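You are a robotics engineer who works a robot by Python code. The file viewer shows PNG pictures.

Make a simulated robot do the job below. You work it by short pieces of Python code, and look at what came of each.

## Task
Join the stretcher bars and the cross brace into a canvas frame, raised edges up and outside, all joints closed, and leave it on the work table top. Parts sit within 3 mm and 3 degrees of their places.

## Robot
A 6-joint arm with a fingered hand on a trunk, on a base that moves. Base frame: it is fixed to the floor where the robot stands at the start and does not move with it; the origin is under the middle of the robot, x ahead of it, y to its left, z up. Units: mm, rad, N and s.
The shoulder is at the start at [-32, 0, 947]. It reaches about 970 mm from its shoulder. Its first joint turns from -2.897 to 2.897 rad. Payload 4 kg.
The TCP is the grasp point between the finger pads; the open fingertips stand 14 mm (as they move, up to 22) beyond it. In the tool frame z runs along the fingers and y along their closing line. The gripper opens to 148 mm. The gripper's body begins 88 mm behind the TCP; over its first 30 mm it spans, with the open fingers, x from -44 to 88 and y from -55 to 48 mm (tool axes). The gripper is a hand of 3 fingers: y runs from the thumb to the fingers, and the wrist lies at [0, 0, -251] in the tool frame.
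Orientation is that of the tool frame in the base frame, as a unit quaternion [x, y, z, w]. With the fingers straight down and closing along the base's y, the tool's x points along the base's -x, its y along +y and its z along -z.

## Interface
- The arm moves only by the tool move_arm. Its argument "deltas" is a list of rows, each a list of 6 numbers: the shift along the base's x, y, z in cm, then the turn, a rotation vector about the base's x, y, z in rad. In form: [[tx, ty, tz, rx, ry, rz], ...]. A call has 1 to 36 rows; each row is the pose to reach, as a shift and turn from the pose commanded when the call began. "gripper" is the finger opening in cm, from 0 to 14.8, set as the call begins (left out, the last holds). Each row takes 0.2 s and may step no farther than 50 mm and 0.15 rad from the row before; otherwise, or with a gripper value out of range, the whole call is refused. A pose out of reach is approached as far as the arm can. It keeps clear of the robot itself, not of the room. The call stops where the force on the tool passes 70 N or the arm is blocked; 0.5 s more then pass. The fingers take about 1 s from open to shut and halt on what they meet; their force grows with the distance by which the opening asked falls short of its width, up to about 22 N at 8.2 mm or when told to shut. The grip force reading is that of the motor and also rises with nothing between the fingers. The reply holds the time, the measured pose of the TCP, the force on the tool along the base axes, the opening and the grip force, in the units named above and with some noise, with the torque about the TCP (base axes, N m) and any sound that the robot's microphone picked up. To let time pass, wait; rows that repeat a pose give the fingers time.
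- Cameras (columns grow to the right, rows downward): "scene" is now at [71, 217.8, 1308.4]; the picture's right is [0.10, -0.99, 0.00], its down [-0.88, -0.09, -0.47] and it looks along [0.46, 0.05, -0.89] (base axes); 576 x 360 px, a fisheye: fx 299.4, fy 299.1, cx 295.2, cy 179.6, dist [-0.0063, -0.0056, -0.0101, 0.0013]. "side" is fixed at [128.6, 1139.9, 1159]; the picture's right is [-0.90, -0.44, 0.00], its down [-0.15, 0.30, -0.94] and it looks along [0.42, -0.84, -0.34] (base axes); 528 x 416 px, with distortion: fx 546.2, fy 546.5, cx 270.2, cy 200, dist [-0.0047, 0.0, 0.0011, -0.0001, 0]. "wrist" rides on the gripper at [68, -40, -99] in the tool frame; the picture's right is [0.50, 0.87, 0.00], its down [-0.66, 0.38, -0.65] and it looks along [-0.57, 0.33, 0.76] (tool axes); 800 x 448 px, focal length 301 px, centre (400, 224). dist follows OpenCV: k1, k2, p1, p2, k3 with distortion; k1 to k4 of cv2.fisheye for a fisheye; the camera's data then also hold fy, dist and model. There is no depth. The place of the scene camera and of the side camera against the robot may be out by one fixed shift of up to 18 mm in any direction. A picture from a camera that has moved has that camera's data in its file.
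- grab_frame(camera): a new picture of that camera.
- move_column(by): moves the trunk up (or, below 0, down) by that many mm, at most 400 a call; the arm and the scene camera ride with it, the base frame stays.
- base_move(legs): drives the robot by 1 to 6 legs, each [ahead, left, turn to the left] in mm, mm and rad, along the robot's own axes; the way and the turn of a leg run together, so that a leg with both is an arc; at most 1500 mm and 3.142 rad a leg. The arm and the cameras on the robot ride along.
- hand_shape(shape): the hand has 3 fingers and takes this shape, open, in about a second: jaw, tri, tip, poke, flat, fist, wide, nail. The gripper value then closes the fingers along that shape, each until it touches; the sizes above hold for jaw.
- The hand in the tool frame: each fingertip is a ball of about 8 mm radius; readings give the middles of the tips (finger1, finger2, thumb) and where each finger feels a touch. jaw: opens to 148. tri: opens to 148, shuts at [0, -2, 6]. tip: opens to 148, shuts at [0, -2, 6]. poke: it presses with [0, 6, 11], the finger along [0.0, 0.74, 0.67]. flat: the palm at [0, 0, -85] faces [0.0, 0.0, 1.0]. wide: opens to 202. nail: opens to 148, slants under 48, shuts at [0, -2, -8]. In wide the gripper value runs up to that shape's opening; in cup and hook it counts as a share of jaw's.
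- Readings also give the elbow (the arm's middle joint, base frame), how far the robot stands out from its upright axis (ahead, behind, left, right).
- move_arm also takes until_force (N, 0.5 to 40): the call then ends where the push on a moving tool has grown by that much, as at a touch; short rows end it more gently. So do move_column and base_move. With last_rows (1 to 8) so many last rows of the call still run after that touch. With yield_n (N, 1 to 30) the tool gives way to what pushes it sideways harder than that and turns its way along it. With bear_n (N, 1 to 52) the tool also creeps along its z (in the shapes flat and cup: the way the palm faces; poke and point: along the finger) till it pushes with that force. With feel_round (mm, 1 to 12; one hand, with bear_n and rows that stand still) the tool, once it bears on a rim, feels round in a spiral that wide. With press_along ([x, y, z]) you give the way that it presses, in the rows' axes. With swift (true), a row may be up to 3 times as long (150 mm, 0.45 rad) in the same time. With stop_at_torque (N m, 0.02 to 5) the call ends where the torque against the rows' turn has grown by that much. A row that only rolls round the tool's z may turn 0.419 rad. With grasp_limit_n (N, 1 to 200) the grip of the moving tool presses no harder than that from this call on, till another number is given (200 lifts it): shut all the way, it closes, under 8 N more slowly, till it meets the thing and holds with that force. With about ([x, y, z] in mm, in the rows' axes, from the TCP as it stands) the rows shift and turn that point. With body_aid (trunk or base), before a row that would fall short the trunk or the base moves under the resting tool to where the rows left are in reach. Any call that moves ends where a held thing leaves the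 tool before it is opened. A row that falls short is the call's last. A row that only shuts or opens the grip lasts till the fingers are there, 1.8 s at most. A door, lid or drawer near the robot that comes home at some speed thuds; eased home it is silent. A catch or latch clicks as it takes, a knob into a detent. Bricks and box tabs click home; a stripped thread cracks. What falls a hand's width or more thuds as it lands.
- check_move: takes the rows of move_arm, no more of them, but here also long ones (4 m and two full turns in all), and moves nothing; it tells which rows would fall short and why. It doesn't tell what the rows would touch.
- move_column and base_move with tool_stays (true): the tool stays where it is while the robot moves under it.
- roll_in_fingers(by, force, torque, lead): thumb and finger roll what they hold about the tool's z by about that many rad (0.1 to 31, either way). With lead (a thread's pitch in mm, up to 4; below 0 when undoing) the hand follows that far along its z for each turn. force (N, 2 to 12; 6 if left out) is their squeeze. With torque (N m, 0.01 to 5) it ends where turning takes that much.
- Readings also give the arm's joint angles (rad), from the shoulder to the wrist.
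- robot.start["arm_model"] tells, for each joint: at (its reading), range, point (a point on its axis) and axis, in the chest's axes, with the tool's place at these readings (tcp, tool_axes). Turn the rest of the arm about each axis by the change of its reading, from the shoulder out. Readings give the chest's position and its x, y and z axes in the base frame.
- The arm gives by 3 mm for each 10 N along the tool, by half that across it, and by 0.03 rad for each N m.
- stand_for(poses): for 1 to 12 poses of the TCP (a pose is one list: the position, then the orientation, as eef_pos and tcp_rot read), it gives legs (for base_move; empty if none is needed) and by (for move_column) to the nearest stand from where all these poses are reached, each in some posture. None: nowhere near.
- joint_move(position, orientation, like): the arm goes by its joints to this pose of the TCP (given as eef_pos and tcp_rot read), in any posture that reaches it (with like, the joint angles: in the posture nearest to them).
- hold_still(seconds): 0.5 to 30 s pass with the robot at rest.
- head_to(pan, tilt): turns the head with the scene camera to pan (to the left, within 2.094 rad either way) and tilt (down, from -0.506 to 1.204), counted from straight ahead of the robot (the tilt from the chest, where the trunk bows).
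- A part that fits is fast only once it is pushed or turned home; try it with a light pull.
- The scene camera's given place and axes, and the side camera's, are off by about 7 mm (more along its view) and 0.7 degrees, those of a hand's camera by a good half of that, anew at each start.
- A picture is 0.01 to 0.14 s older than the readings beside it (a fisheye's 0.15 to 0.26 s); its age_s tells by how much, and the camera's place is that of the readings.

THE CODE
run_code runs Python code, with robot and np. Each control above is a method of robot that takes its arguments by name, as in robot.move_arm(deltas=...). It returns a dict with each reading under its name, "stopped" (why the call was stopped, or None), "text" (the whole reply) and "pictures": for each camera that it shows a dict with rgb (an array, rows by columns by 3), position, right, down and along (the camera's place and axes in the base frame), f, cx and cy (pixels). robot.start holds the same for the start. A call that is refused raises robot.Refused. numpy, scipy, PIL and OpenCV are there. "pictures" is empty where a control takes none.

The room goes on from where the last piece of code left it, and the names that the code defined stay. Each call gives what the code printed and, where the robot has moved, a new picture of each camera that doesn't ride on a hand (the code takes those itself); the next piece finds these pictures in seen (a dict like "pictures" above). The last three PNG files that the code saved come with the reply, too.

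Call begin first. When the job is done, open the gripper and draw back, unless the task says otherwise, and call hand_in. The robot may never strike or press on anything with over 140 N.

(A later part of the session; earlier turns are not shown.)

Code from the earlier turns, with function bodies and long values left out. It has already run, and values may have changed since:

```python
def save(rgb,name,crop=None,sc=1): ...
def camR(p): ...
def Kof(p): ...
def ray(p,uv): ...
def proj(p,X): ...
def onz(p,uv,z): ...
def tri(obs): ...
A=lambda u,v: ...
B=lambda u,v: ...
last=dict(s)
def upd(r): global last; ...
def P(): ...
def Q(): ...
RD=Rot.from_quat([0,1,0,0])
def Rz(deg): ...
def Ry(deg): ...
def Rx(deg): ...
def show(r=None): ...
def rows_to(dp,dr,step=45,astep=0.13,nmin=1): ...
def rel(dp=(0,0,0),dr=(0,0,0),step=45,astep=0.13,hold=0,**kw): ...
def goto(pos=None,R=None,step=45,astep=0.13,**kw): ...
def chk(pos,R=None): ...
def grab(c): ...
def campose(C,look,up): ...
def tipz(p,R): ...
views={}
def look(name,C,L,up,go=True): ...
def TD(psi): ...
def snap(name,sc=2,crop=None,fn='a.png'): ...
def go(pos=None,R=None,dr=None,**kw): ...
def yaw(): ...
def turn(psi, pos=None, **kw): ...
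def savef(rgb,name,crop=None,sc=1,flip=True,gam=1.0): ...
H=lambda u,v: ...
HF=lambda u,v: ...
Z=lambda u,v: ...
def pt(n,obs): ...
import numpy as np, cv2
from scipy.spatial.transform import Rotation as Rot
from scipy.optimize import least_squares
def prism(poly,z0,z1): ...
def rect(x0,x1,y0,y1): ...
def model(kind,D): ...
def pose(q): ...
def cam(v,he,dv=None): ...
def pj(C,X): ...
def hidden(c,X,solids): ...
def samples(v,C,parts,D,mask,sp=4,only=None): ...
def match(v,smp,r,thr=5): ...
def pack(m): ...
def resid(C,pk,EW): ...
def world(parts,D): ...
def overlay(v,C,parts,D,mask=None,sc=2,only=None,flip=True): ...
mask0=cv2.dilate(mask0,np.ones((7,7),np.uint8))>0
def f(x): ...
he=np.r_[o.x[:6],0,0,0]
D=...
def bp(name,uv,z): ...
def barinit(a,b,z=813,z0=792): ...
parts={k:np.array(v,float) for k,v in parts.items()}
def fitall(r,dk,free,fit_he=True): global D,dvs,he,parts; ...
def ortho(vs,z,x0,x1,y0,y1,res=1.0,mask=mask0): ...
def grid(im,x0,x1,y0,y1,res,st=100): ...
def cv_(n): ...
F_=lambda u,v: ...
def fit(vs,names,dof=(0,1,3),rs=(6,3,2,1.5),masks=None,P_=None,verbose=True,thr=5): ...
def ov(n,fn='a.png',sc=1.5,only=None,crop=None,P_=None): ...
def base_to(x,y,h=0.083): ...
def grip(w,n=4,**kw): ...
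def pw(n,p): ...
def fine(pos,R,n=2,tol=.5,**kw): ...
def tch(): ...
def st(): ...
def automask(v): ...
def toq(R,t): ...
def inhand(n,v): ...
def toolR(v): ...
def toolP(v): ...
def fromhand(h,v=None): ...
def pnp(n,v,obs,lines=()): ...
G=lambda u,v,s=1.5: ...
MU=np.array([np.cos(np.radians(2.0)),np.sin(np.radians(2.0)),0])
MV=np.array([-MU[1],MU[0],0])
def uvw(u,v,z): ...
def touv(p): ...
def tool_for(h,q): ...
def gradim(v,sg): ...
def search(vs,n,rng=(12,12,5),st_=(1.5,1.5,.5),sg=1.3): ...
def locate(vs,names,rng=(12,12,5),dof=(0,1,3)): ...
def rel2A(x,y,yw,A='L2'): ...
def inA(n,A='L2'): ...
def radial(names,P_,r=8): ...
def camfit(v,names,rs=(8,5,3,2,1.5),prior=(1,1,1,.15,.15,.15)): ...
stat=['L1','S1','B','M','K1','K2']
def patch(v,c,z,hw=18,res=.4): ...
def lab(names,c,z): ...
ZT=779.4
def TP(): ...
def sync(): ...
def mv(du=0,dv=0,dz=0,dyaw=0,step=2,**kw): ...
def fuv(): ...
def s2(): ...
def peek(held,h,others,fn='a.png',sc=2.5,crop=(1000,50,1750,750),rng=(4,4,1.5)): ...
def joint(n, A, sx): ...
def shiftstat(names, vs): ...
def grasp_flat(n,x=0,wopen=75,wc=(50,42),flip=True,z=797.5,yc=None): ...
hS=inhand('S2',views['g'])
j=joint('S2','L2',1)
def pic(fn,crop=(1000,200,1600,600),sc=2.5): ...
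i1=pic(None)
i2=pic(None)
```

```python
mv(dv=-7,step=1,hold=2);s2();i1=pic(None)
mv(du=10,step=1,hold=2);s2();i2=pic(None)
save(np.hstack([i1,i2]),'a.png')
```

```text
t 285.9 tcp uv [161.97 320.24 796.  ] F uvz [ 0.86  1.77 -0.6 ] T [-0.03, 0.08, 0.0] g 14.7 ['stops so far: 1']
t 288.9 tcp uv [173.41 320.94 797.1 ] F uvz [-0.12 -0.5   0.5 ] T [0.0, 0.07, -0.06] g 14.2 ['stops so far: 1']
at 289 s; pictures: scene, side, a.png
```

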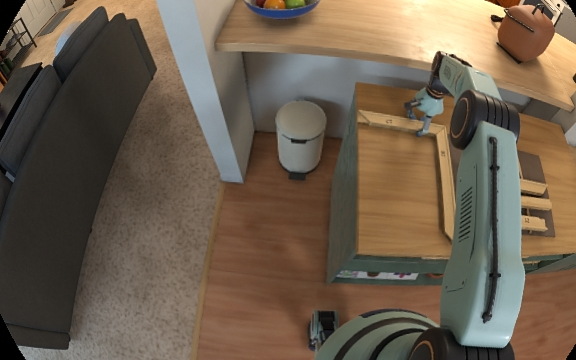

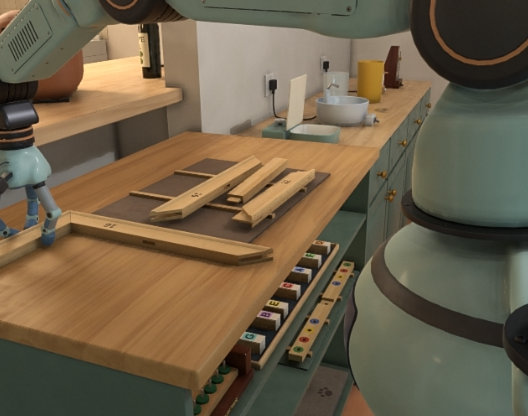

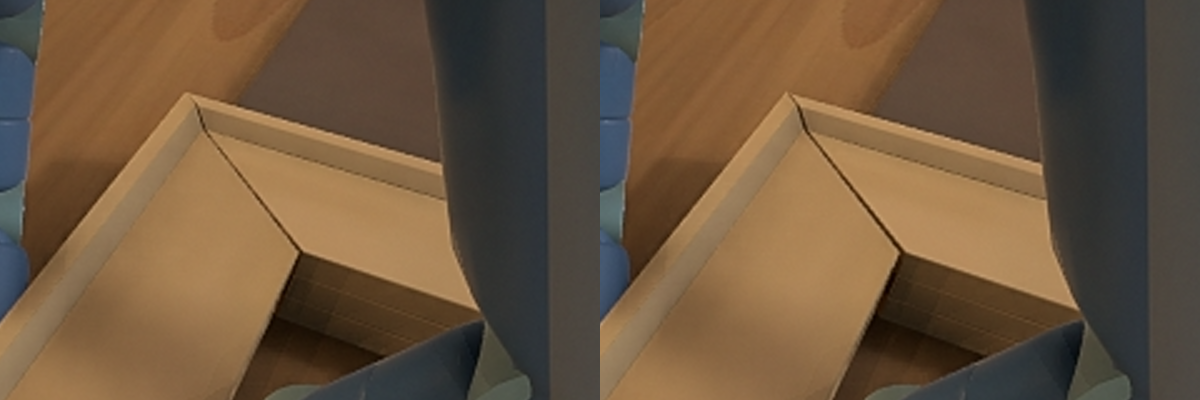

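```python
mv(du=17,step=1.5,hold=1);s2()
mv(dv=-3,step=1,hold=2);s2();i1=pic(None)
grip(54,3);grip(75,3);rel([0,0,45],step=10);grip(148)
parts['L2'][:3]+=27*MU;parts['S2'][:3]+=27*MU
go(uvw(130,345,865)); snap('b2',fn=None)
go(uvw(20,340,890)); snap('b1',fn=None)
shiftstat(stat,['b1','b2'])
locate(['b1','b2'],['L2','S2'],rng=(8,8,3)); print(joint('S2','L2',1)); ov('b1');savef(views['b2']['rgb'],'b.png',(300,150,560,330),4)
```

```text
t 292.1 tcp uv [189.17 319.59 798.2 ] F uvz [-0.39  0.21  0.1 ] T [0.0, 0.06, -0.04] g 14.4 ['stops so far: 1']
t 293.2 tcp uv [190.09 317.26 796.6 ] F uvz [-0.85  1.33  0.3 ] T [-0.03, 0.09, -0.07] g 14.5 ['stops so far: 1']
mat [ -0.42  -8.51 784.75] 91.82310644493356
L2 uvz [ -6.87 218.47 779.4 ] yaw-2 -0.15 rp [0. 0.] moved [-4.6  -2.18  0.   -0.28]
S2 uvz [199.65 367.66 779.4 ] yaw-2 89.57 rp [0. 0.] moved [ 0.71 -4.73  0.   -1.36]
[ 2.78 -2.48 -0.28]
at 302 s; pictures: scene, side, a.png, b.png
```

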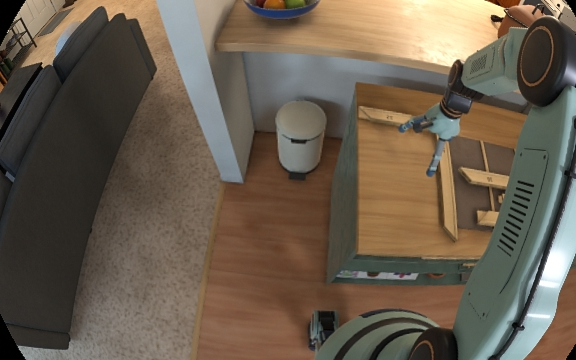

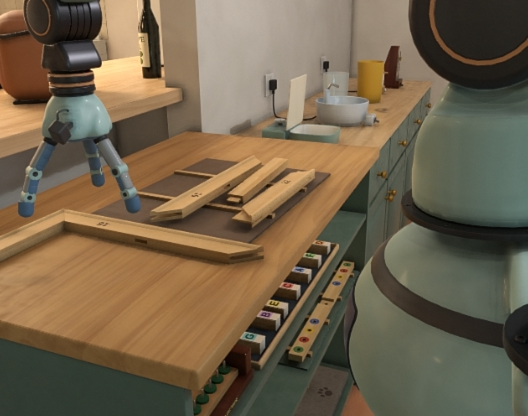

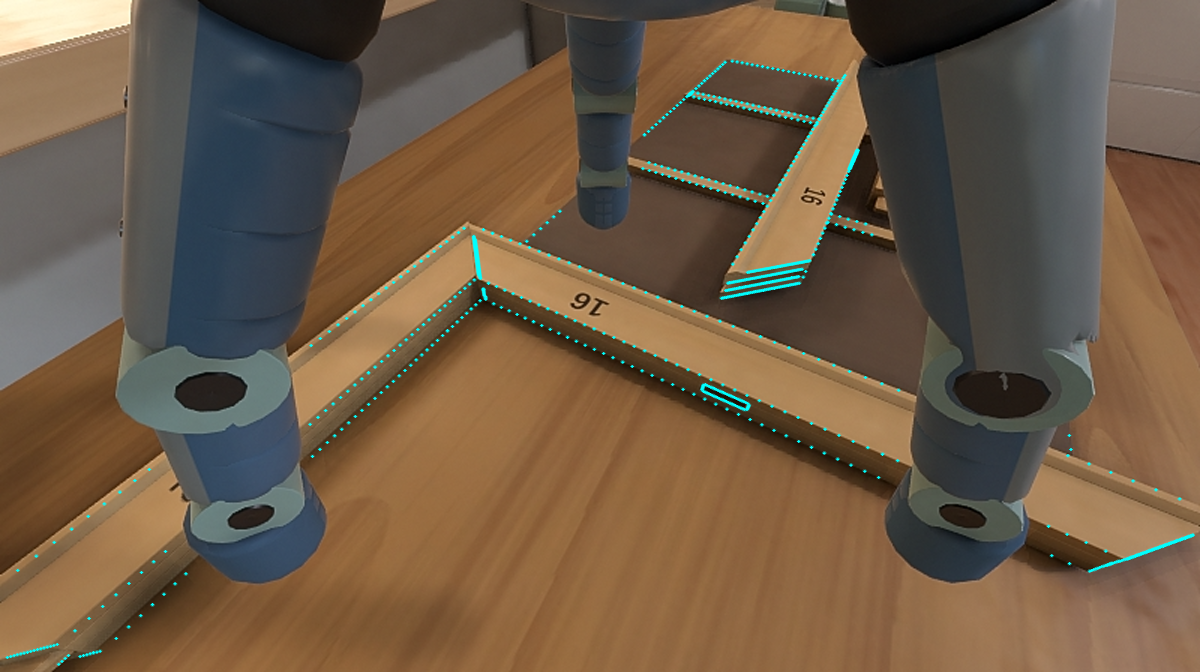

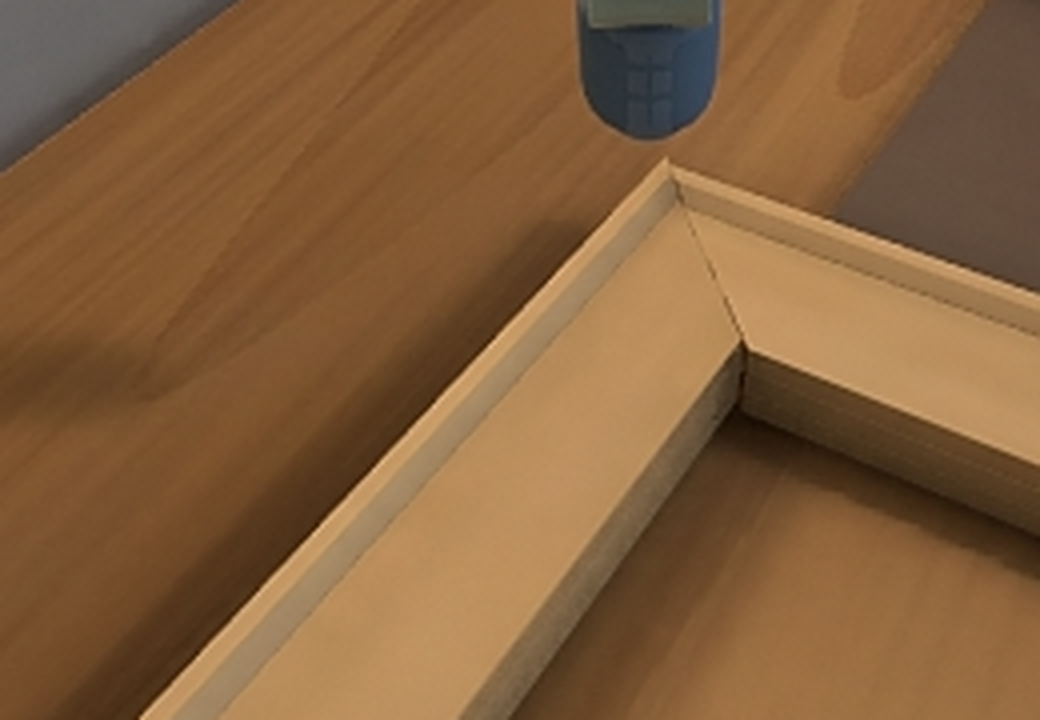

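```python
turn(2,uvw(20,360,850)); sync()
go(uvw(20,360,797.5),step=8,until_force=3,hold=1); s2()
mv(dv=-22,step=1.5,hold=1); s2()
mv(dv=-19,step=1.5,hold=1); s2()
mv(dv=8,step=4); rel([0,0,75],step=20)
for n in stat+['L2']: parts[n][:3]-=27*MV
turn(-88,uvw(20,320,890)); snap('b1',fn=None)
go(uvw(130,325,865)); snap('b2',fn=None)
shiftstat(stat,['b1','b2'])
locate(['b1','b2'],['L2'],rng=(8,8,3));parts['S2'][:3]-=14*MV;locate(['b1','b2'],['S2'],rng=(8,16,3)); print(joint('S2','L2',1)); ov('b1');savef(views['b2']['rgb'],'b.png',(300,150,560,330),4)
```

```text
t 307.6 tcp uv [ 20.88 360.19 797.5 ] F uvz [-0.08  0.5   0.  ] T [-0.01, -0.01, 0.02] g 0.0 ['stops so far: 1']
t 311.1 tcp uv [ 21.08 340.17 797.8 ] F uvz [-0.58  3.32 -0.9 ] T [0.15, 0.02, -0.01] g 0.1 ['stops so far: 1']
t 314.0 tcp uv [ 20.81 320.97 797.9 ] F uvz [ 0.23  3.59 -0.9 ] T [0.05, 0.02, 0.0] g 0.1 ['stops so far: 1']
mat [ -3.82 -35.5  784.75] 91.57212217996043
L2 uvz [ -8.25 191.47 779.4 ] yaw-2 -0.83 rp [0. 0.] moved [-1.38 -0.05  0.   -0.68]
S2 uvz [198.88 351.93 779.4 ] yaw-2 90.29 rp [0. 0.] moved [-0.7  -1.76  0.    0.71]
[ 5.16 11.27  1.11]
at 321 s; pictures: scene, side, a.png, b.png
```

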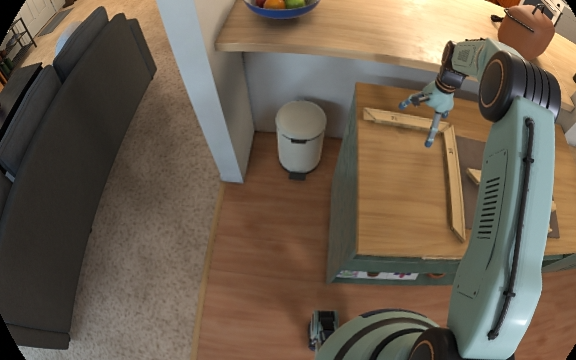

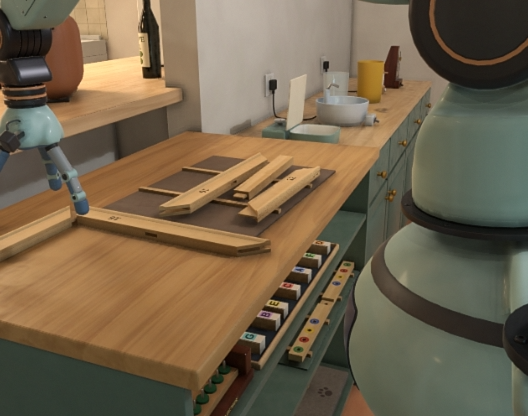

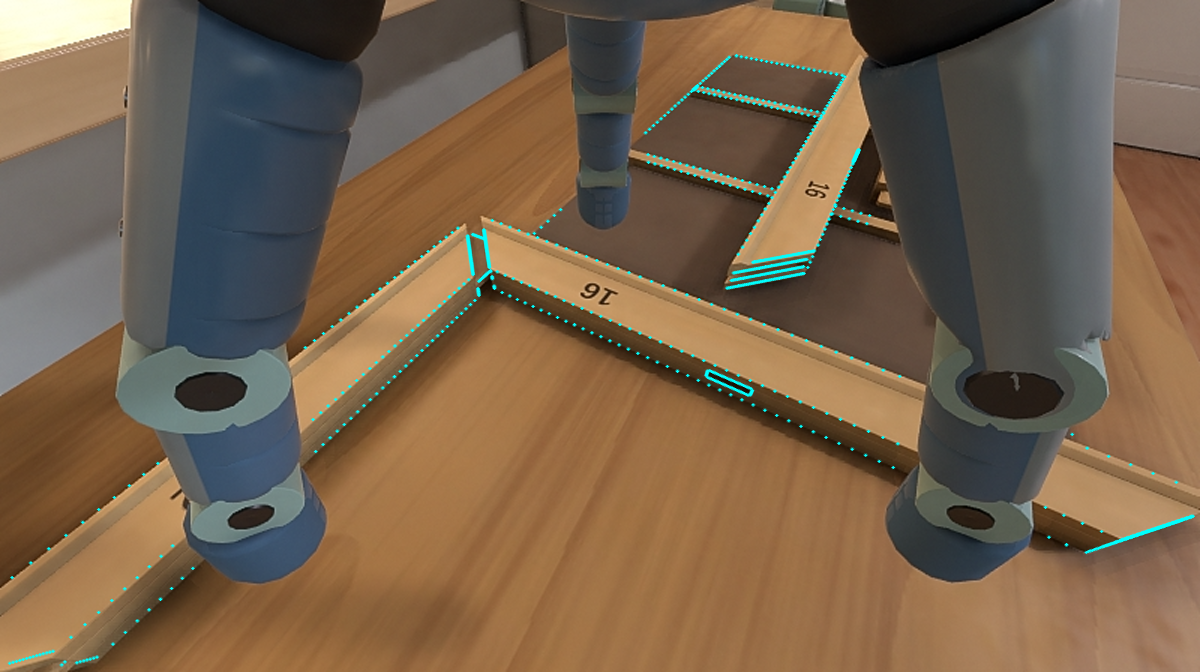

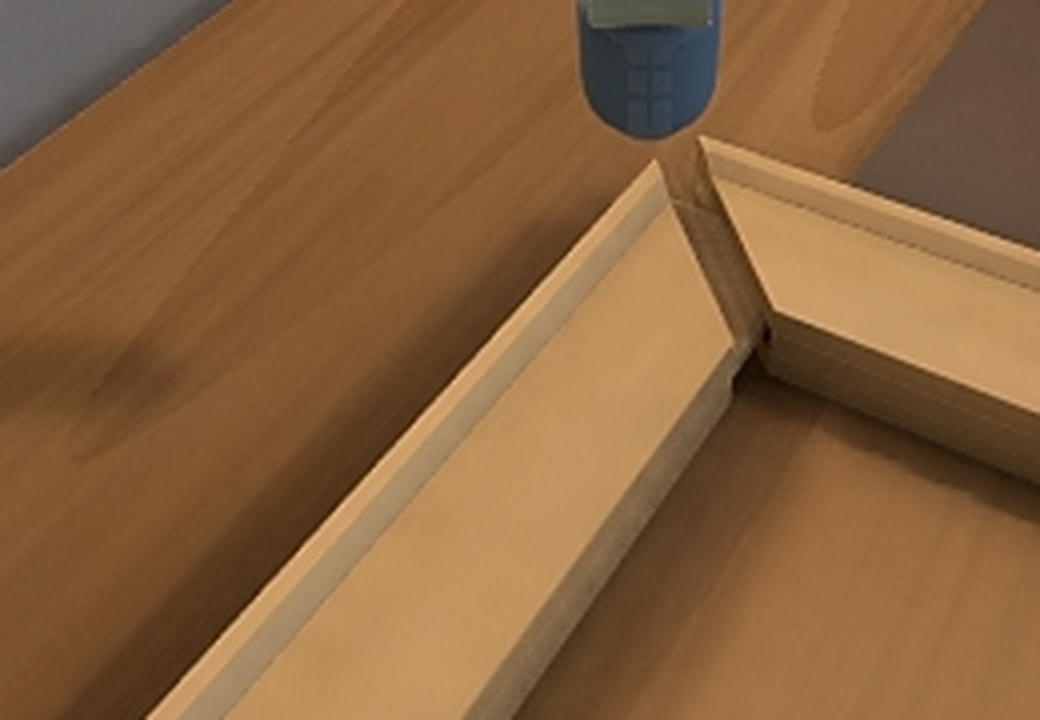

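```python
grasp_flat('S2',-52,wc=(52,47))
peek(None,None,['S2','L2'],'a.png',crop=(1000,200,1600,600));j=joint('S2','L2',1);print(j);hS=inhand('S2',views['g'])
mv(du=-j[0]-1,dyaw=-j[2],step=1,hold=1);s2()
peek('S2',hS,['L2'],'b.png',crop=(1000,200,1600,600));j=joint('S2','L2',1);print(j)
mv(du=-j[0]-1,dv=-j[1]+1,step=1,hold=1);s2()
peek('S2',hS,['L2'],'c.png',crop=(1000,200,1600,600));j=joint('S2','L2',1);print(j)
```

```text
grasp err [-0.88  0.94 -0.4 ] None
t 330.8 pos [873.4, 558.5, 797.3] dR(deg) [ -0.13  -0.13 -87.73] F [-0.4, 0.0, 1.0] T [0.02, 0.02, 0.0] w 48.7 g 3.2 stop None
   tips [[22.9, 14.7, 5.1], [-22.2, 14.7, 5.2], [0.4, -36.2, 6.4]] touch [[22.8, 8.7, 5.4], [-22.1, 9.4, 5.1], [0.5, -30.8, 6.1]] []
S2 uvz [196.88 351.04 779.4 ] yaw-2 90.56 rp [0. 0.] moved [-1.97 -0.95  0.    0.28]
L2 uvz [ -7.2  189.33 779.4 ] yaw-2 -0.65 rp [0. 0.] moved [ 1.13 -2.1   0.    0.18]
[ 2.85 11.86  1.21]
t 332.8 tcp uv [185.45 301.81 797.2 ] F uvz [-0.21 -0.29  0.  ] T [-0.03, 0.05, 0.06] g 8.7 ['stops so far: 1']
S2 uvz [195.15 349.76 779.4 ] yaw-2 90.14 rp [0. 0.] moved [-1.   -0.71  0.    0.76]
L2 uvz [ -4.02 188.8  779.4 ] yaw-2 -0.73 rp [0. 0.] moved [ 3.19 -0.42  0.   -0.07]
[-3.17 11.28  0.87]
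t 336.2 tcp uv [187.35 290.44 797.7 ] F uvz [-0.19  0.31  0.8 ] T [0.02, 0.01, -0.06] g 6.6 ['stops so far: 1']
S2 uvz [197.36 340.   779.4 ] yaw-2 88.73 rp [0. 0.] moved [ 0.79 -1.36  0.   -0.64]
L2 uvz [ -6.02 191.61 779.4 ] yaw-2 -1.02 rp [0. 0.] moved [-2.09  2.74  0.   -0.29]
[-2.57 -0.22 -0.25]
at 337 s; pictures: scene, side, a.png, b.png, c.png
```

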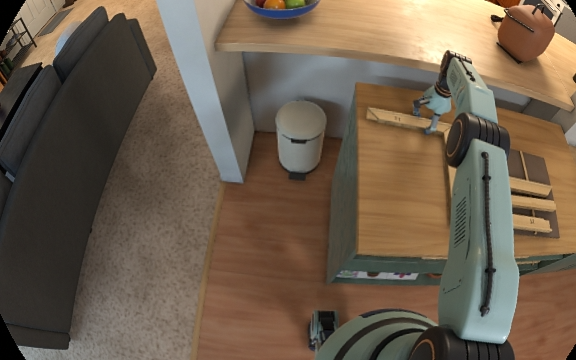

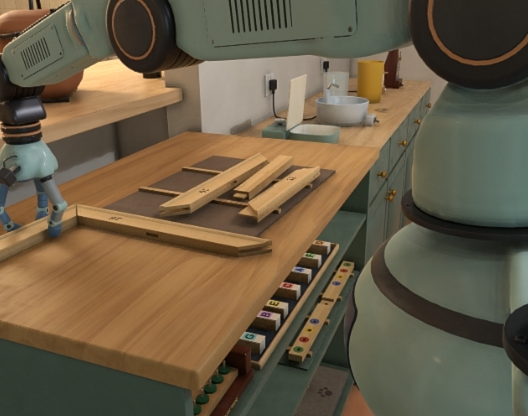

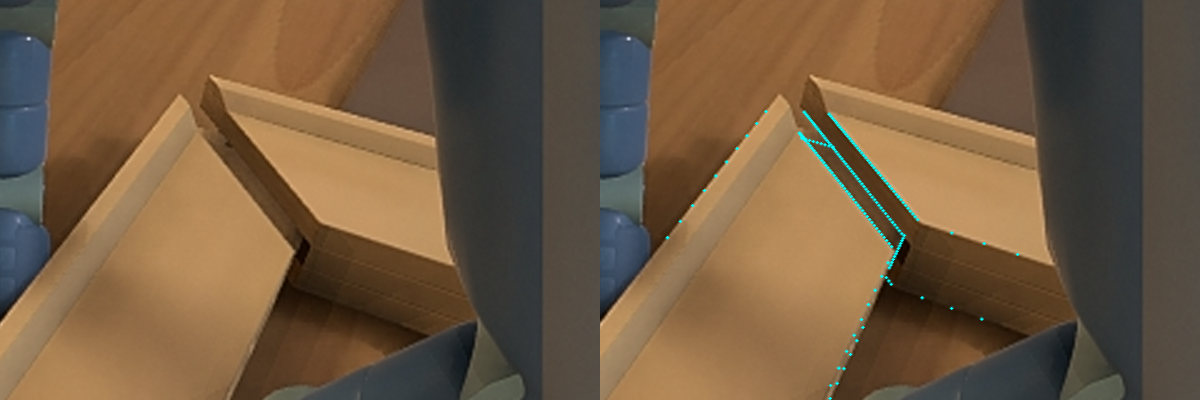

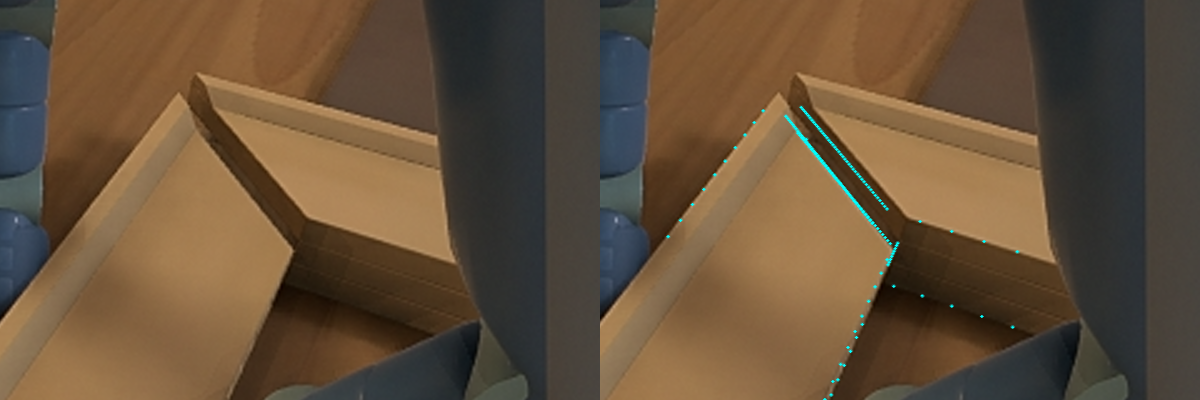

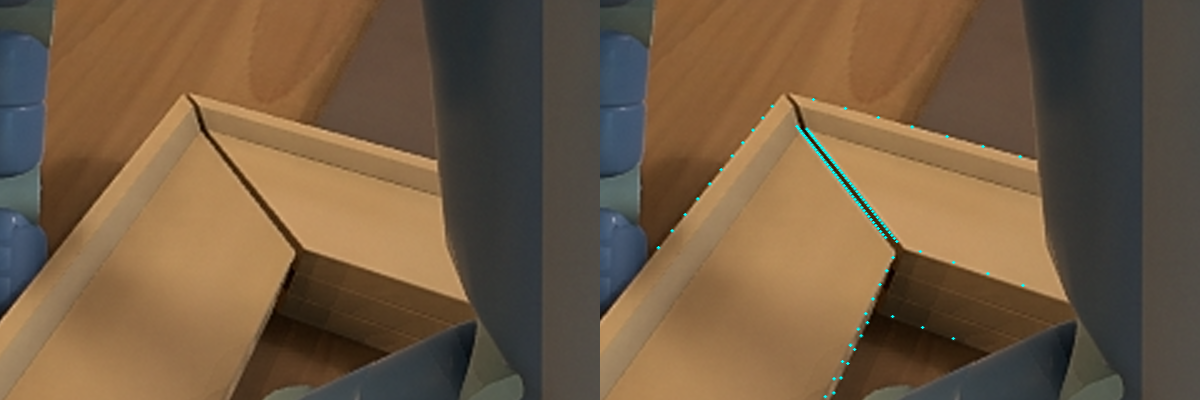

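```python
mv(du=-3,dv=-.5,step=1,hold=2);s2();i1=pic(None)
grip(56,3);grip(75,3);i2=pic(None);save(np.hstack([i1,i2]),'a.png')
rel([0,0,60],step=10);grip(148)
go([700,560,900]); base_to(192,400)
go([640,200,880],TD(-88)); snap('b1',fn=None)
go([625,140,865],TD(-110)); snap('b2',fn=None)
locate(['b1','b2'],['B','L1','S1'],rng=(4,4,2)); ov('b1','b.png')
```

```text
t 338.0 tcp uv [184.55 290.44 797.6 ] F uvz [0.45 1.29 0.4 ] T [-0.01, 0.01, 0.03] g 6.6 ['stops so far: 1']
base [191.8, 396.7, 0.083] None
B uvz [ -62.51 -114.5   793.8 ] yaw-2 89.95 rp [0.   0.75] moved [ 1.76 -4.91  0.    0.4 ]
L1 uvz [ 19.14 -33.59 793.4 ] yaw-2 89.27 rp [0. 0.] moved [ 3.01  2.1   0.   -0.23]
S1 uvz [-155.21  -30.24  793.4 ] yaw-2 -89.95 rp [0. 0.] moved [1.58 4.22 0.   0.51]
at 352 s; pictures: scene, side, a.png, b.png
```

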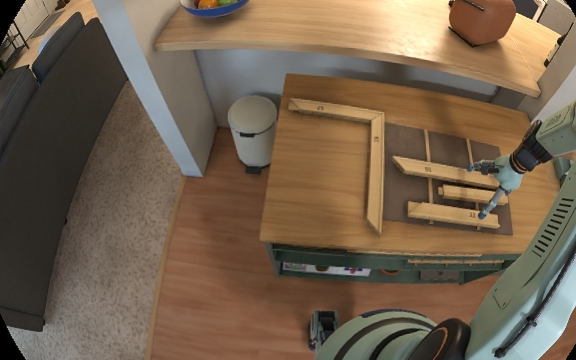

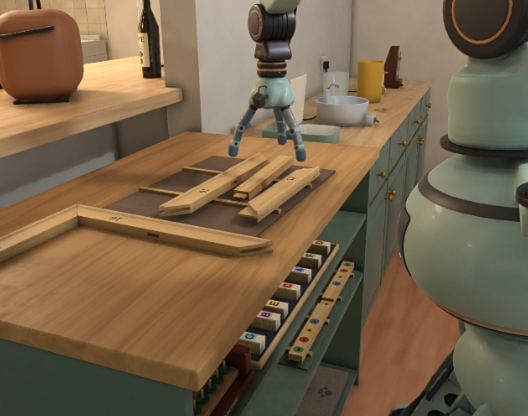

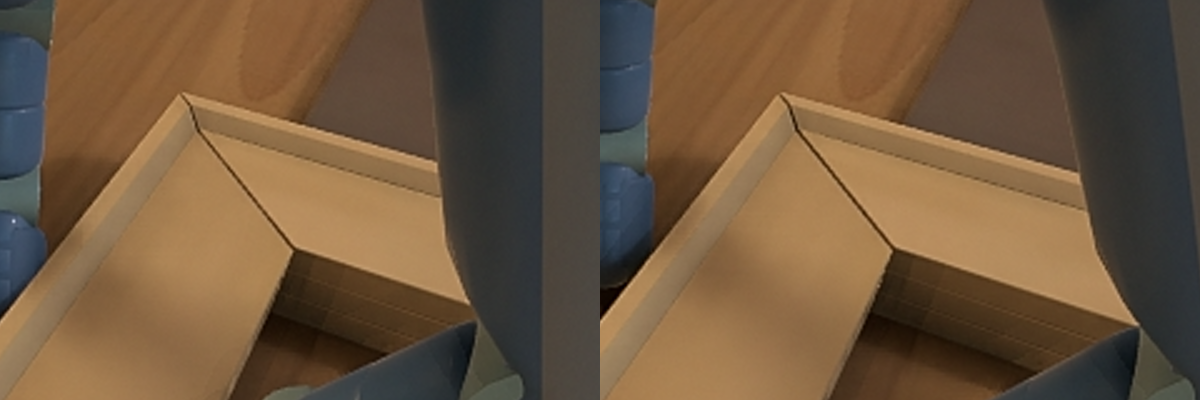

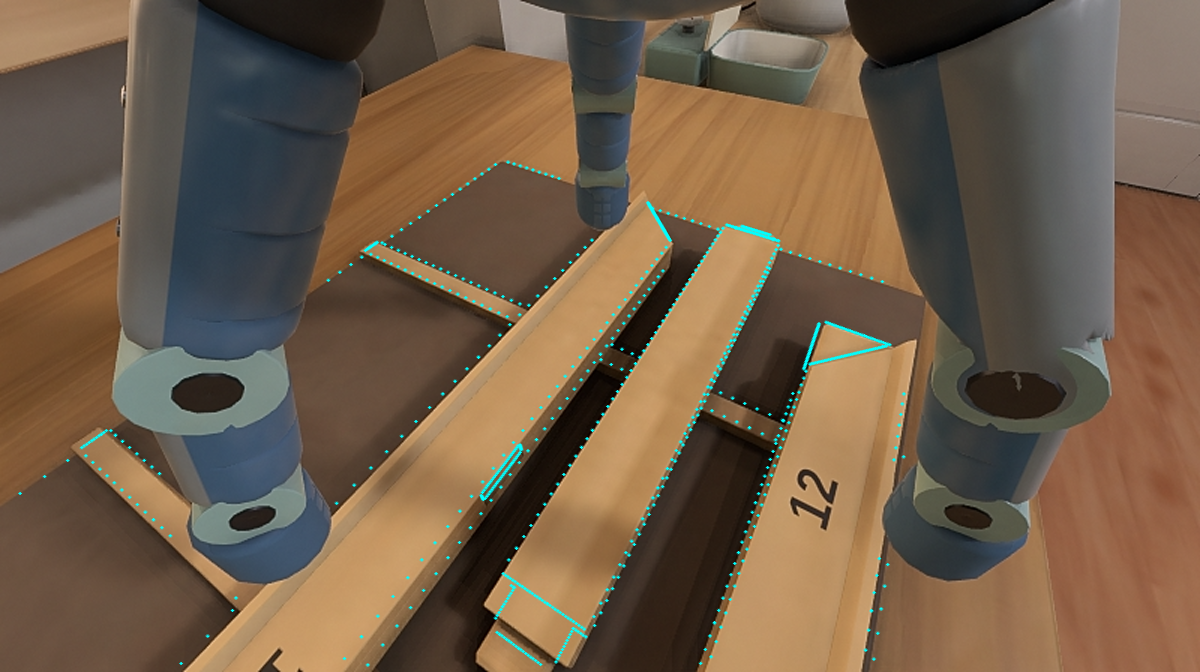

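```python
go([625,250,865],TD(-120)); snap('b3',fn=None)
go([600,150,880],TD(-40)); snap('b4',fn=None)
vs=['b1','b2','b3','b4']
shiftstat(['M','K1','K2'],vs)
fit(vs,['M','K1','K2'],dof=(0,1,2,3),rs=(3,2,1.5))
for n in('B','L1','S1'): parts[n][2]=795
locate(vs,['L1','S1'],rng=(9,9,2),dof=(0,1,2,3))
locate(vs,['B'],rng=(9,12,2),dof=(0,1,2,3,5)); ov('b1','a.png');ov('b4','b.png')
```

```text
mat [ -2.65 -34.15 784.75] 91.43908718363615
M [695.28 216.81 785.4   91.26   0.     0.  ] d [ 0.53  0.34  0.65 -0.18  0.    0.  ] n 210
K1 [694.93 296.79 794.75   1.35   0.     0.  ] d [ 1.47  0.29  1.59 -0.04  0.    0.  ] n 96
K2 [698.75 137.   795.17   1.35   0.     0.  ] d [ 0.01  0.62  1.71 -0.11  0.    0.  ] n 172
med res 0.23
L1 uvz [ 17.5  -31.75 794.39] yaw-2 89.26 rp [0. 0.] moved [-1.69  1.78 -0.61 -0.  ]
S1 uvz [-154.79  -28.52  794.64] yaw-2 -91.02 rp [0. 0.] moved [ 0.36  1.74 -0.36 -1.07]
B uvz [ -62.59 -104.99  794.71] yaw-2 89.5 rp [0.  3.6] moved [-0.41  9.5  -0.29 -0.45]
at 357 s; pictures: scene, side, a.png, b.png
```

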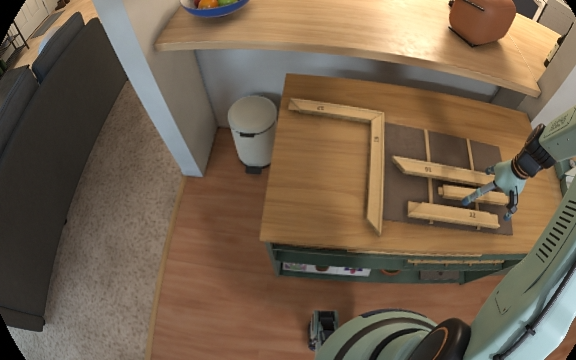

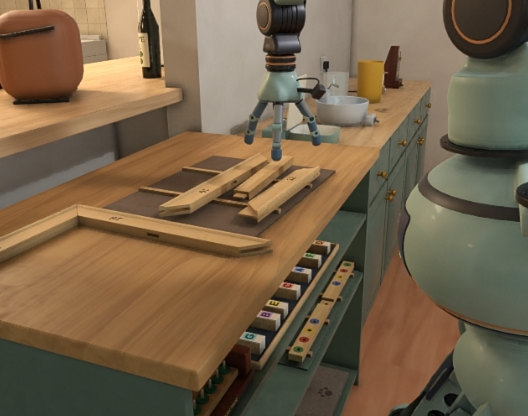

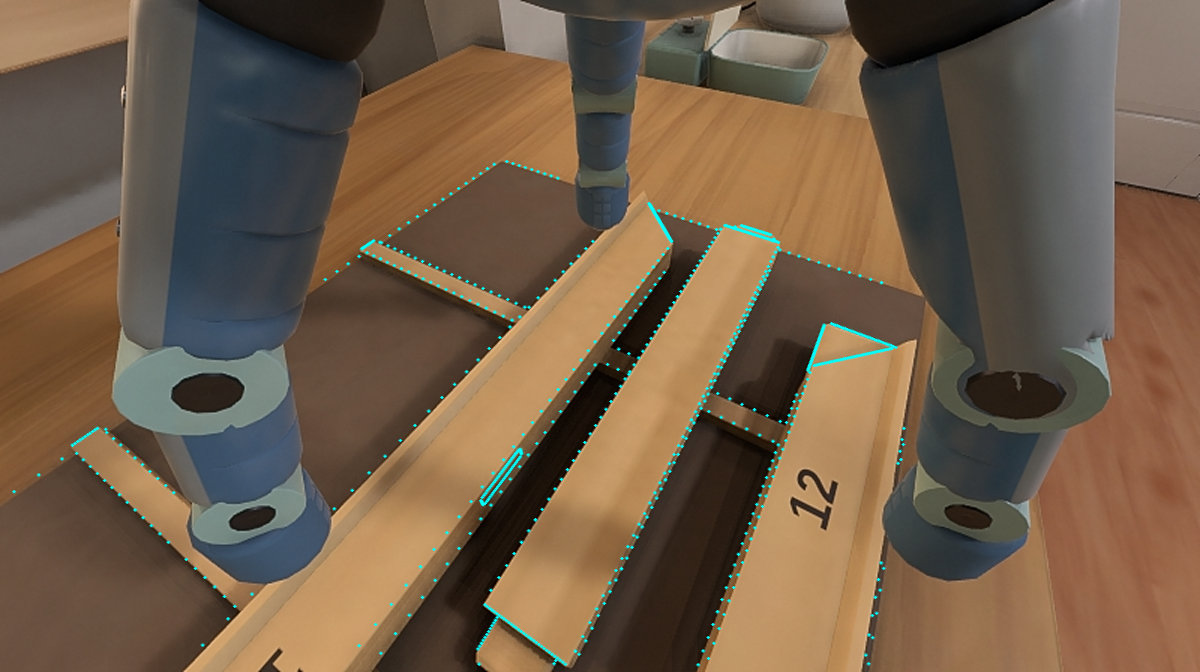

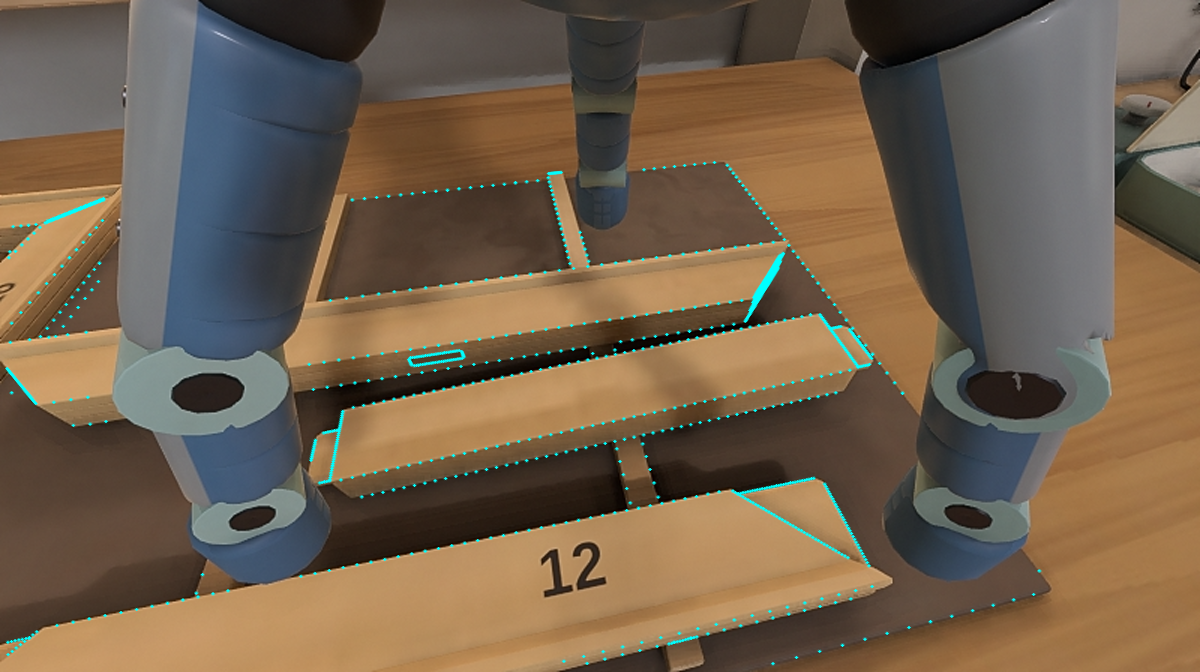

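```python
Rb,tb=pose(parts['B'])
Rg=Rot.from_matrix(Rb)*TD(-180)
g=pw('B',[0,-8,17.5]); print(g,touv(g),(Rg*RD.inv()).as_rotvec(degrees=True))
go(g+[0,0,50],Rg);grip(63);sync();go(g+[0,0,24],Rg,hold=1);sync();goto(g+[0,0,20],Rg,hold=1);sync();print(touv(P())-touv(g))
rel([0,0,g[2]-P()[2]],step=2,until_force=2.5,hold=1);sync();print(touv(P())-touv(g));st()
v=snap('g1',fn=None);savef(v['rgb'],'a.png',None,1.2)
grip(44,3);grip(36,3);st()
v=snap('g2',fn=None);savef(v['rgb'],'b.png',None,1.2);st()
```

```text
[645.28 144.9  812.18] [ -54.58 -103.96  812.18] [ -2.78  -2.85 -88.47]
[ 1.55  0.85 18.22]
[0.52 0.08 2.42]
t 364.9 pos [645.8, 145.0, 814.6] dR(deg) [ -2.67  -2.92 -88.4 ] F [0.1, 0.4, 0.7] T [-0.01, 0.0, 0.02] w 63.4 g 0.1 stop None
   tips [[33.9, 19.7, 5.5], [-33.7, 20.2, 6.3], [0.0, -39.5, 5.5]] touch None []
t 368.6 pos [646.5, 146.0, 814.5] dR(deg) [ -2.66  -2.92 -88.43] F [0.3, -0.1, 2.2] T [0.01, 0.06, 0.0] w 39.4 g 8.6 stop None
   tips [[13.1, 14.1, 2.2], [-14.1, 13.6, 2.8], [-0.4, -30.6, 7.0]] touch [[13.4, 7.8, 3.2], [-13.4, 7.8, 2.5], [-0.3, -26.1, 6.1]] []
t 369.1 pos [646.5, 146.1, 814.4] dR(deg) [ -2.66  -2.79 -88.35] F [-0.7, 0.2, 1.8] T [-0.02, 0.06, 0.02] w 38.5 g 7.7 stop None
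   tips [[13.1, 14.1, 2.2], [-12.7, 13.9, 3.5], [-0.4, -30.6, 7.0]] touch [[13.5, 7.6, 3.1], [-12.8, 7.7, 3.3], [0.3, -26.5, 5.8]] []
at 369 s; pictures: scene, side, a.png, b.png
```

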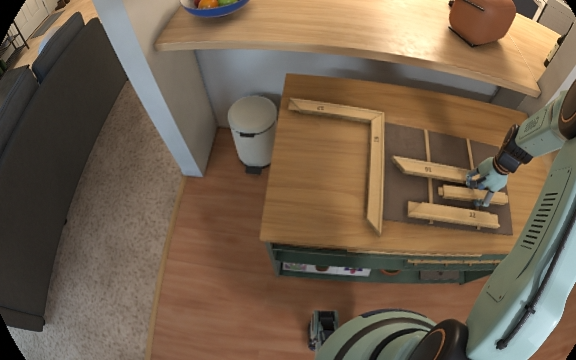

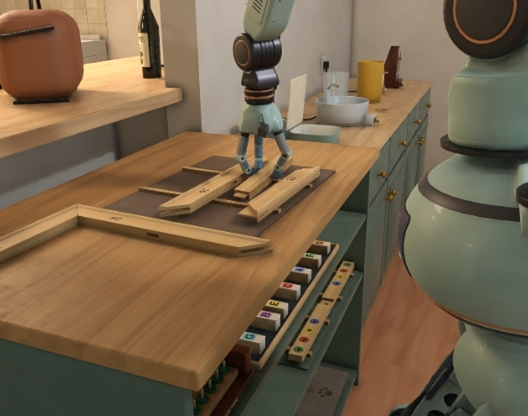

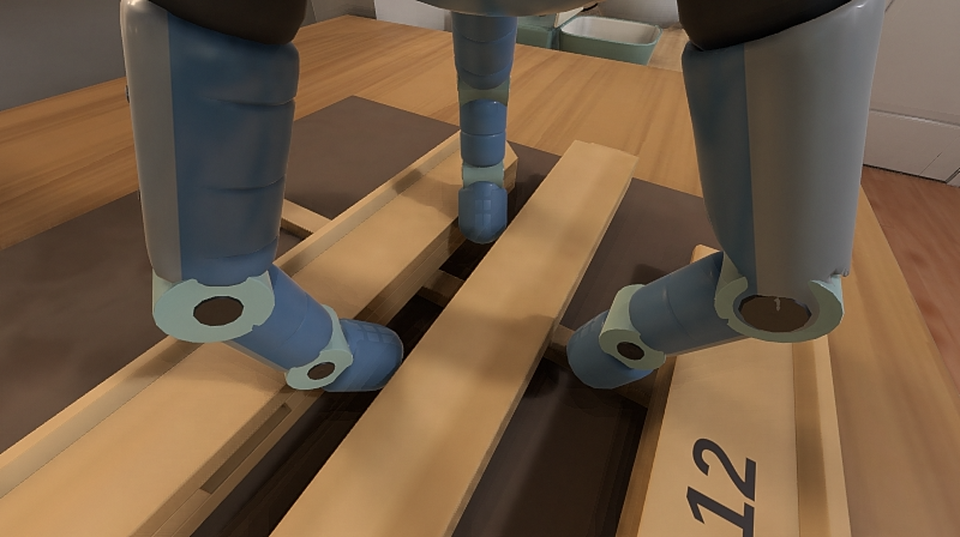

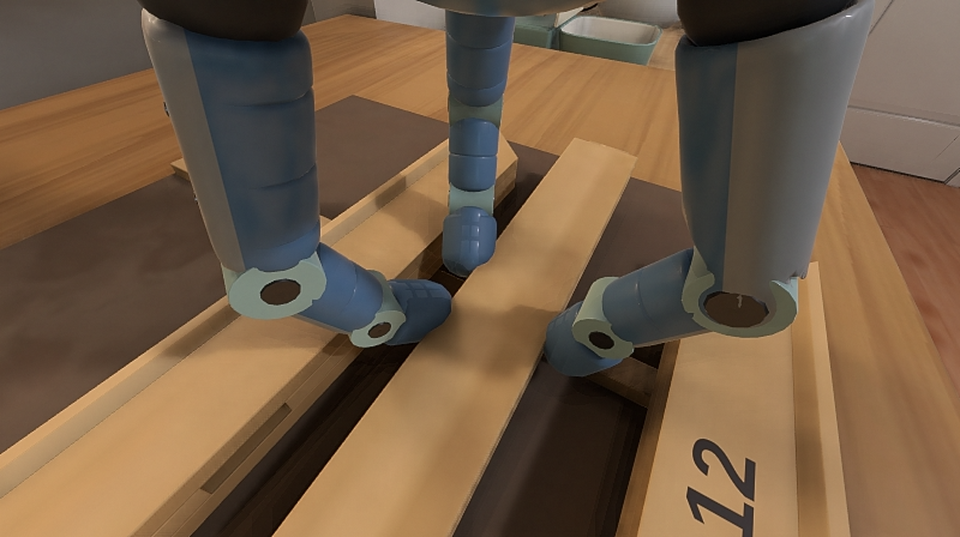

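```python
grip(50,3);grip(60,3);sync();st()
rel([0,0,-3.5],step=1,until_force=2.5,hold=1);sync();st()
grip(44,3);grip(36,3);sync();st()
v=snap('g2',fn=None);savef(v['rgb'],'b.png',None,1.2);st()
```

```text
t 371.5 pos [646.0, 145.0, 814.1] dR(deg) [ -2.67  -2.93 -88.4 ] F [-0.2, -0.5, 0.3] T [-0.01, 0.0, 0.0] w 60.2 g 0.0 stop None
   tips [[33.2, 19.5, 5.9], [-32.3, 18.7, 6.2], [0.1, -38.1, 5.7]] touch None []
t 373.0 pos [646.3, 145.9, 809.5] dR(deg) [ -2.55  -2.95 -88.47] F [-0.5, 0.0, -0.3] T [0.03, -0.03, 0.0] w 60.1 g 0.1 stop stopped in row 5: the force on the tool changed by as much as was asked; the commanded pose now lies on the row's line, as far along as the tool got
   tips [[33.5, 18.6, 5.9], [-32.3, 18.7, 6.2], [0.1, -38.1, 5.7]] touch [[46.2, 31.4, -3.9], None, None] ["stopped in row 5: the force on the tool changed by as much as was asked; the commanded pose now lies on the row's line, as far along as the tool got"]
t 376.0 pos [646.5, 145.9, 809.8] dR(deg) [ -2.64  -2.93 -88.51] F [0.5, -0.1, 0.2] T [0.01, 0.05, 0.0] w 39.7 g 7.5 stop None
   tips [[15.0, 12.8, 3.3], [-13.2, 12.1, 3.0], [1.1, -31.8, 6.5]] touch [[14.2, 7.2, 3.1], [-12.8, 6.8, 2.9], [0.2, -27.2, 6.3]] []
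t 376.5 pos [645.4, 146.9, 809.9] dR(deg) [ -2.66  -3.04 -88.51] F [-1.0, 0.4, 0.3] T [0.01, 0.03, 0.03] w 38.3 g 9.4 stop None
   tips [[14.3, 13.3, 3.7], [-11.5, 13.4, 2.1], [0.4, -31.0, 6.0]] touch [[14.6, 8.6, 4.4], [-11.4, 7.9, 5.5], [-0.4, -25.7, 7.1]] []
at 377 s; pictures: scene, side, b.png
```

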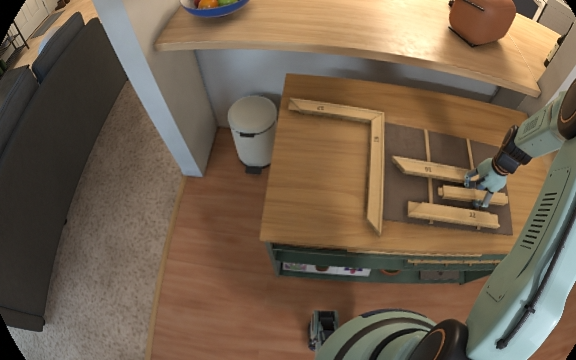

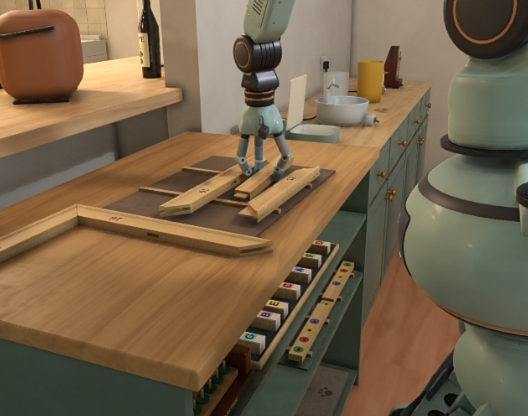

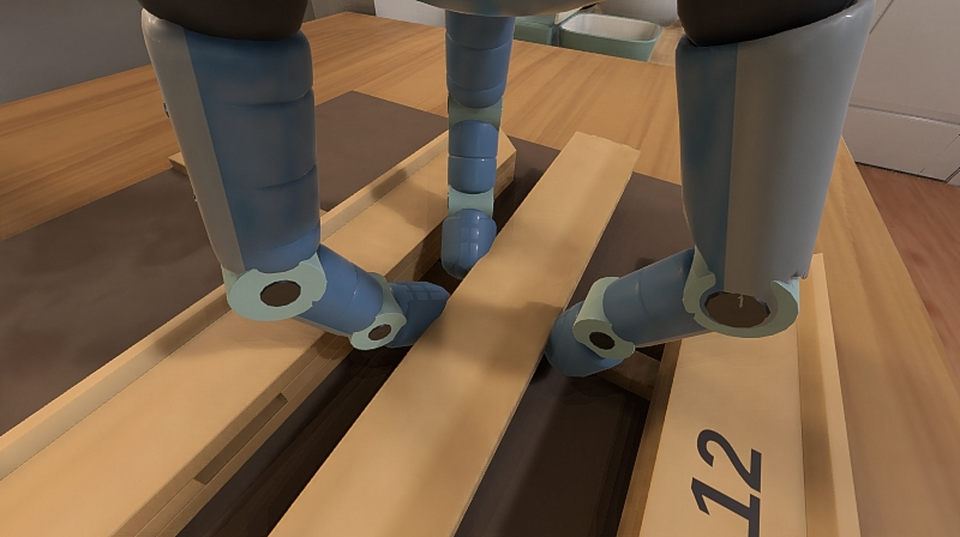

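```python
hB=inhand('B',views['g2'])
rel([0,0,16],step=4); rel([0,0,55],step=15); st()
parts['L2']=np.r_[uvw(-8,190.5,ZT),1.3,0,0]
q=rel2A(0,40+112.2+14.2+11,90);p,R=tool_for(hB,q);print(touv(p),(R*RD.inv()).as_rotvec(degrees=True))
go(np.r_[p[:2],880],R,step=25);sync();go(p+[0,0,12],R,step=15,hold=1);sync();st()
rel([0,0,-20],step=1.5,until_force=2.5); sync(); st()
grip(48,3);grip(66,3)
parts['B']=fromhand(hB);parts['B'][2]=ZT;parts['B'][4:]=0
rel([0,0,50],step=10);grip(148)
go(uvw(-30,290,860),TD(-88));snap('b1',fn=None)
go(uvw(10,300,860),TD(-140));snap('b2',fn=None)
go(uvw(60,330,890),TD(-88));snap('b3',fn=None)
vs=['b1','b2','b3']
locate(vs,['L2','B','S2'],rng=(6,6,3),dof=(0,1,2,3));ov('b1','a.png');ov('b2','b.png')
def bj(A='L2'):
    R,t=pose(parts[A]); e=[R.T@(pw('B',[s_*112.2,0,0])-t) for s_ in(1,-1)]; p=min(e,key=lambda x:abs(x[1]))
    return np.array([p[0],p[1]-39.8,(parts['B'][3]-parts[A][3])%180-90])
print(bj())
```

```text
t 379.1 pos [645.0, 147.8, 882.4] dR(deg) [ -2.66  -3.04 -88.43] F [-0.5, -0.3, -0.3] T [0.02, 0.03, 0.0] w 38.8 g 7.9 stop None
   tips [[14.3, 13.3, 3.7], [-12.7, 13.0, 2.4], [0.4, -31.0, 6.0]] touch [[14.2, 7.6, 4.7], [-13.0, 7.4, 4.4], [-0.1, -25.3, 5.4]] []
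[  3.6  370.32 795.64] [  0.1   -0.02 -88.64]
t 384.8 pos [688.1, 622.1, 806.7] dR(deg) [  0.21  -0.5  -88.73] F [0.3, -0.5, 0.3] T [-0.01, 0.0, 0.01] w 38.6 g 7.2 stop None
   tips [[14.3, 13.3, 3.7], [-12.7, 13.0, 2.4], [-0.2, -32.0, 7.1]] touch [[14.6, 7.4, 4.2], [-12.7, 8.0, 5.1], [-0.6, -25.7, 6.4]] []
t 387.3 pos [686.5, 621.6, 796.7] dR(deg) [  0.17  -0.37 -88.7 ] F [-0.2, 0.5, 1.1] T [0.02, 0.01, 0.01] w 38.6 g 6.8 stop stopped in row 10: the force on the tool changed by as much as was asked; the commanded pose now lies on the row's line, as far along as the tool got
   tips [[14.3, 13.3, 3.7], [-12.7, 13.0, 2.4], [-0.2, -32.0, 7.1]] touch [[13.8, 8.7, 4.4], [-12.6, 8.1, 4.8], [-0.2, -25.9, 6.1]] ["stopped in row 10: the force on the tool changed by as much as was asked; the commanded pose now lies on the row's line, as far along as the tool got"]
L2 uvz [-10.1  191.83 780.03] yaw-2 -0.66 rp [0. 0.] moved [-2.14  1.26  0.63  0.04]
B uvz [ -5.81 370.16 779.86] yaw-2 89.51 rp [0. 0.] moved [-0.37  2.02  0.46  0.27]
S2 uvz [192.36 344.28 781.29] yaw-2 89.37 rp [0. 0.] moved [-5.14  4.1   1.89  0.65]
[ 2.55 26.37  0.16]
at 399 s; pictures: scene, side, a.png, b.png
```

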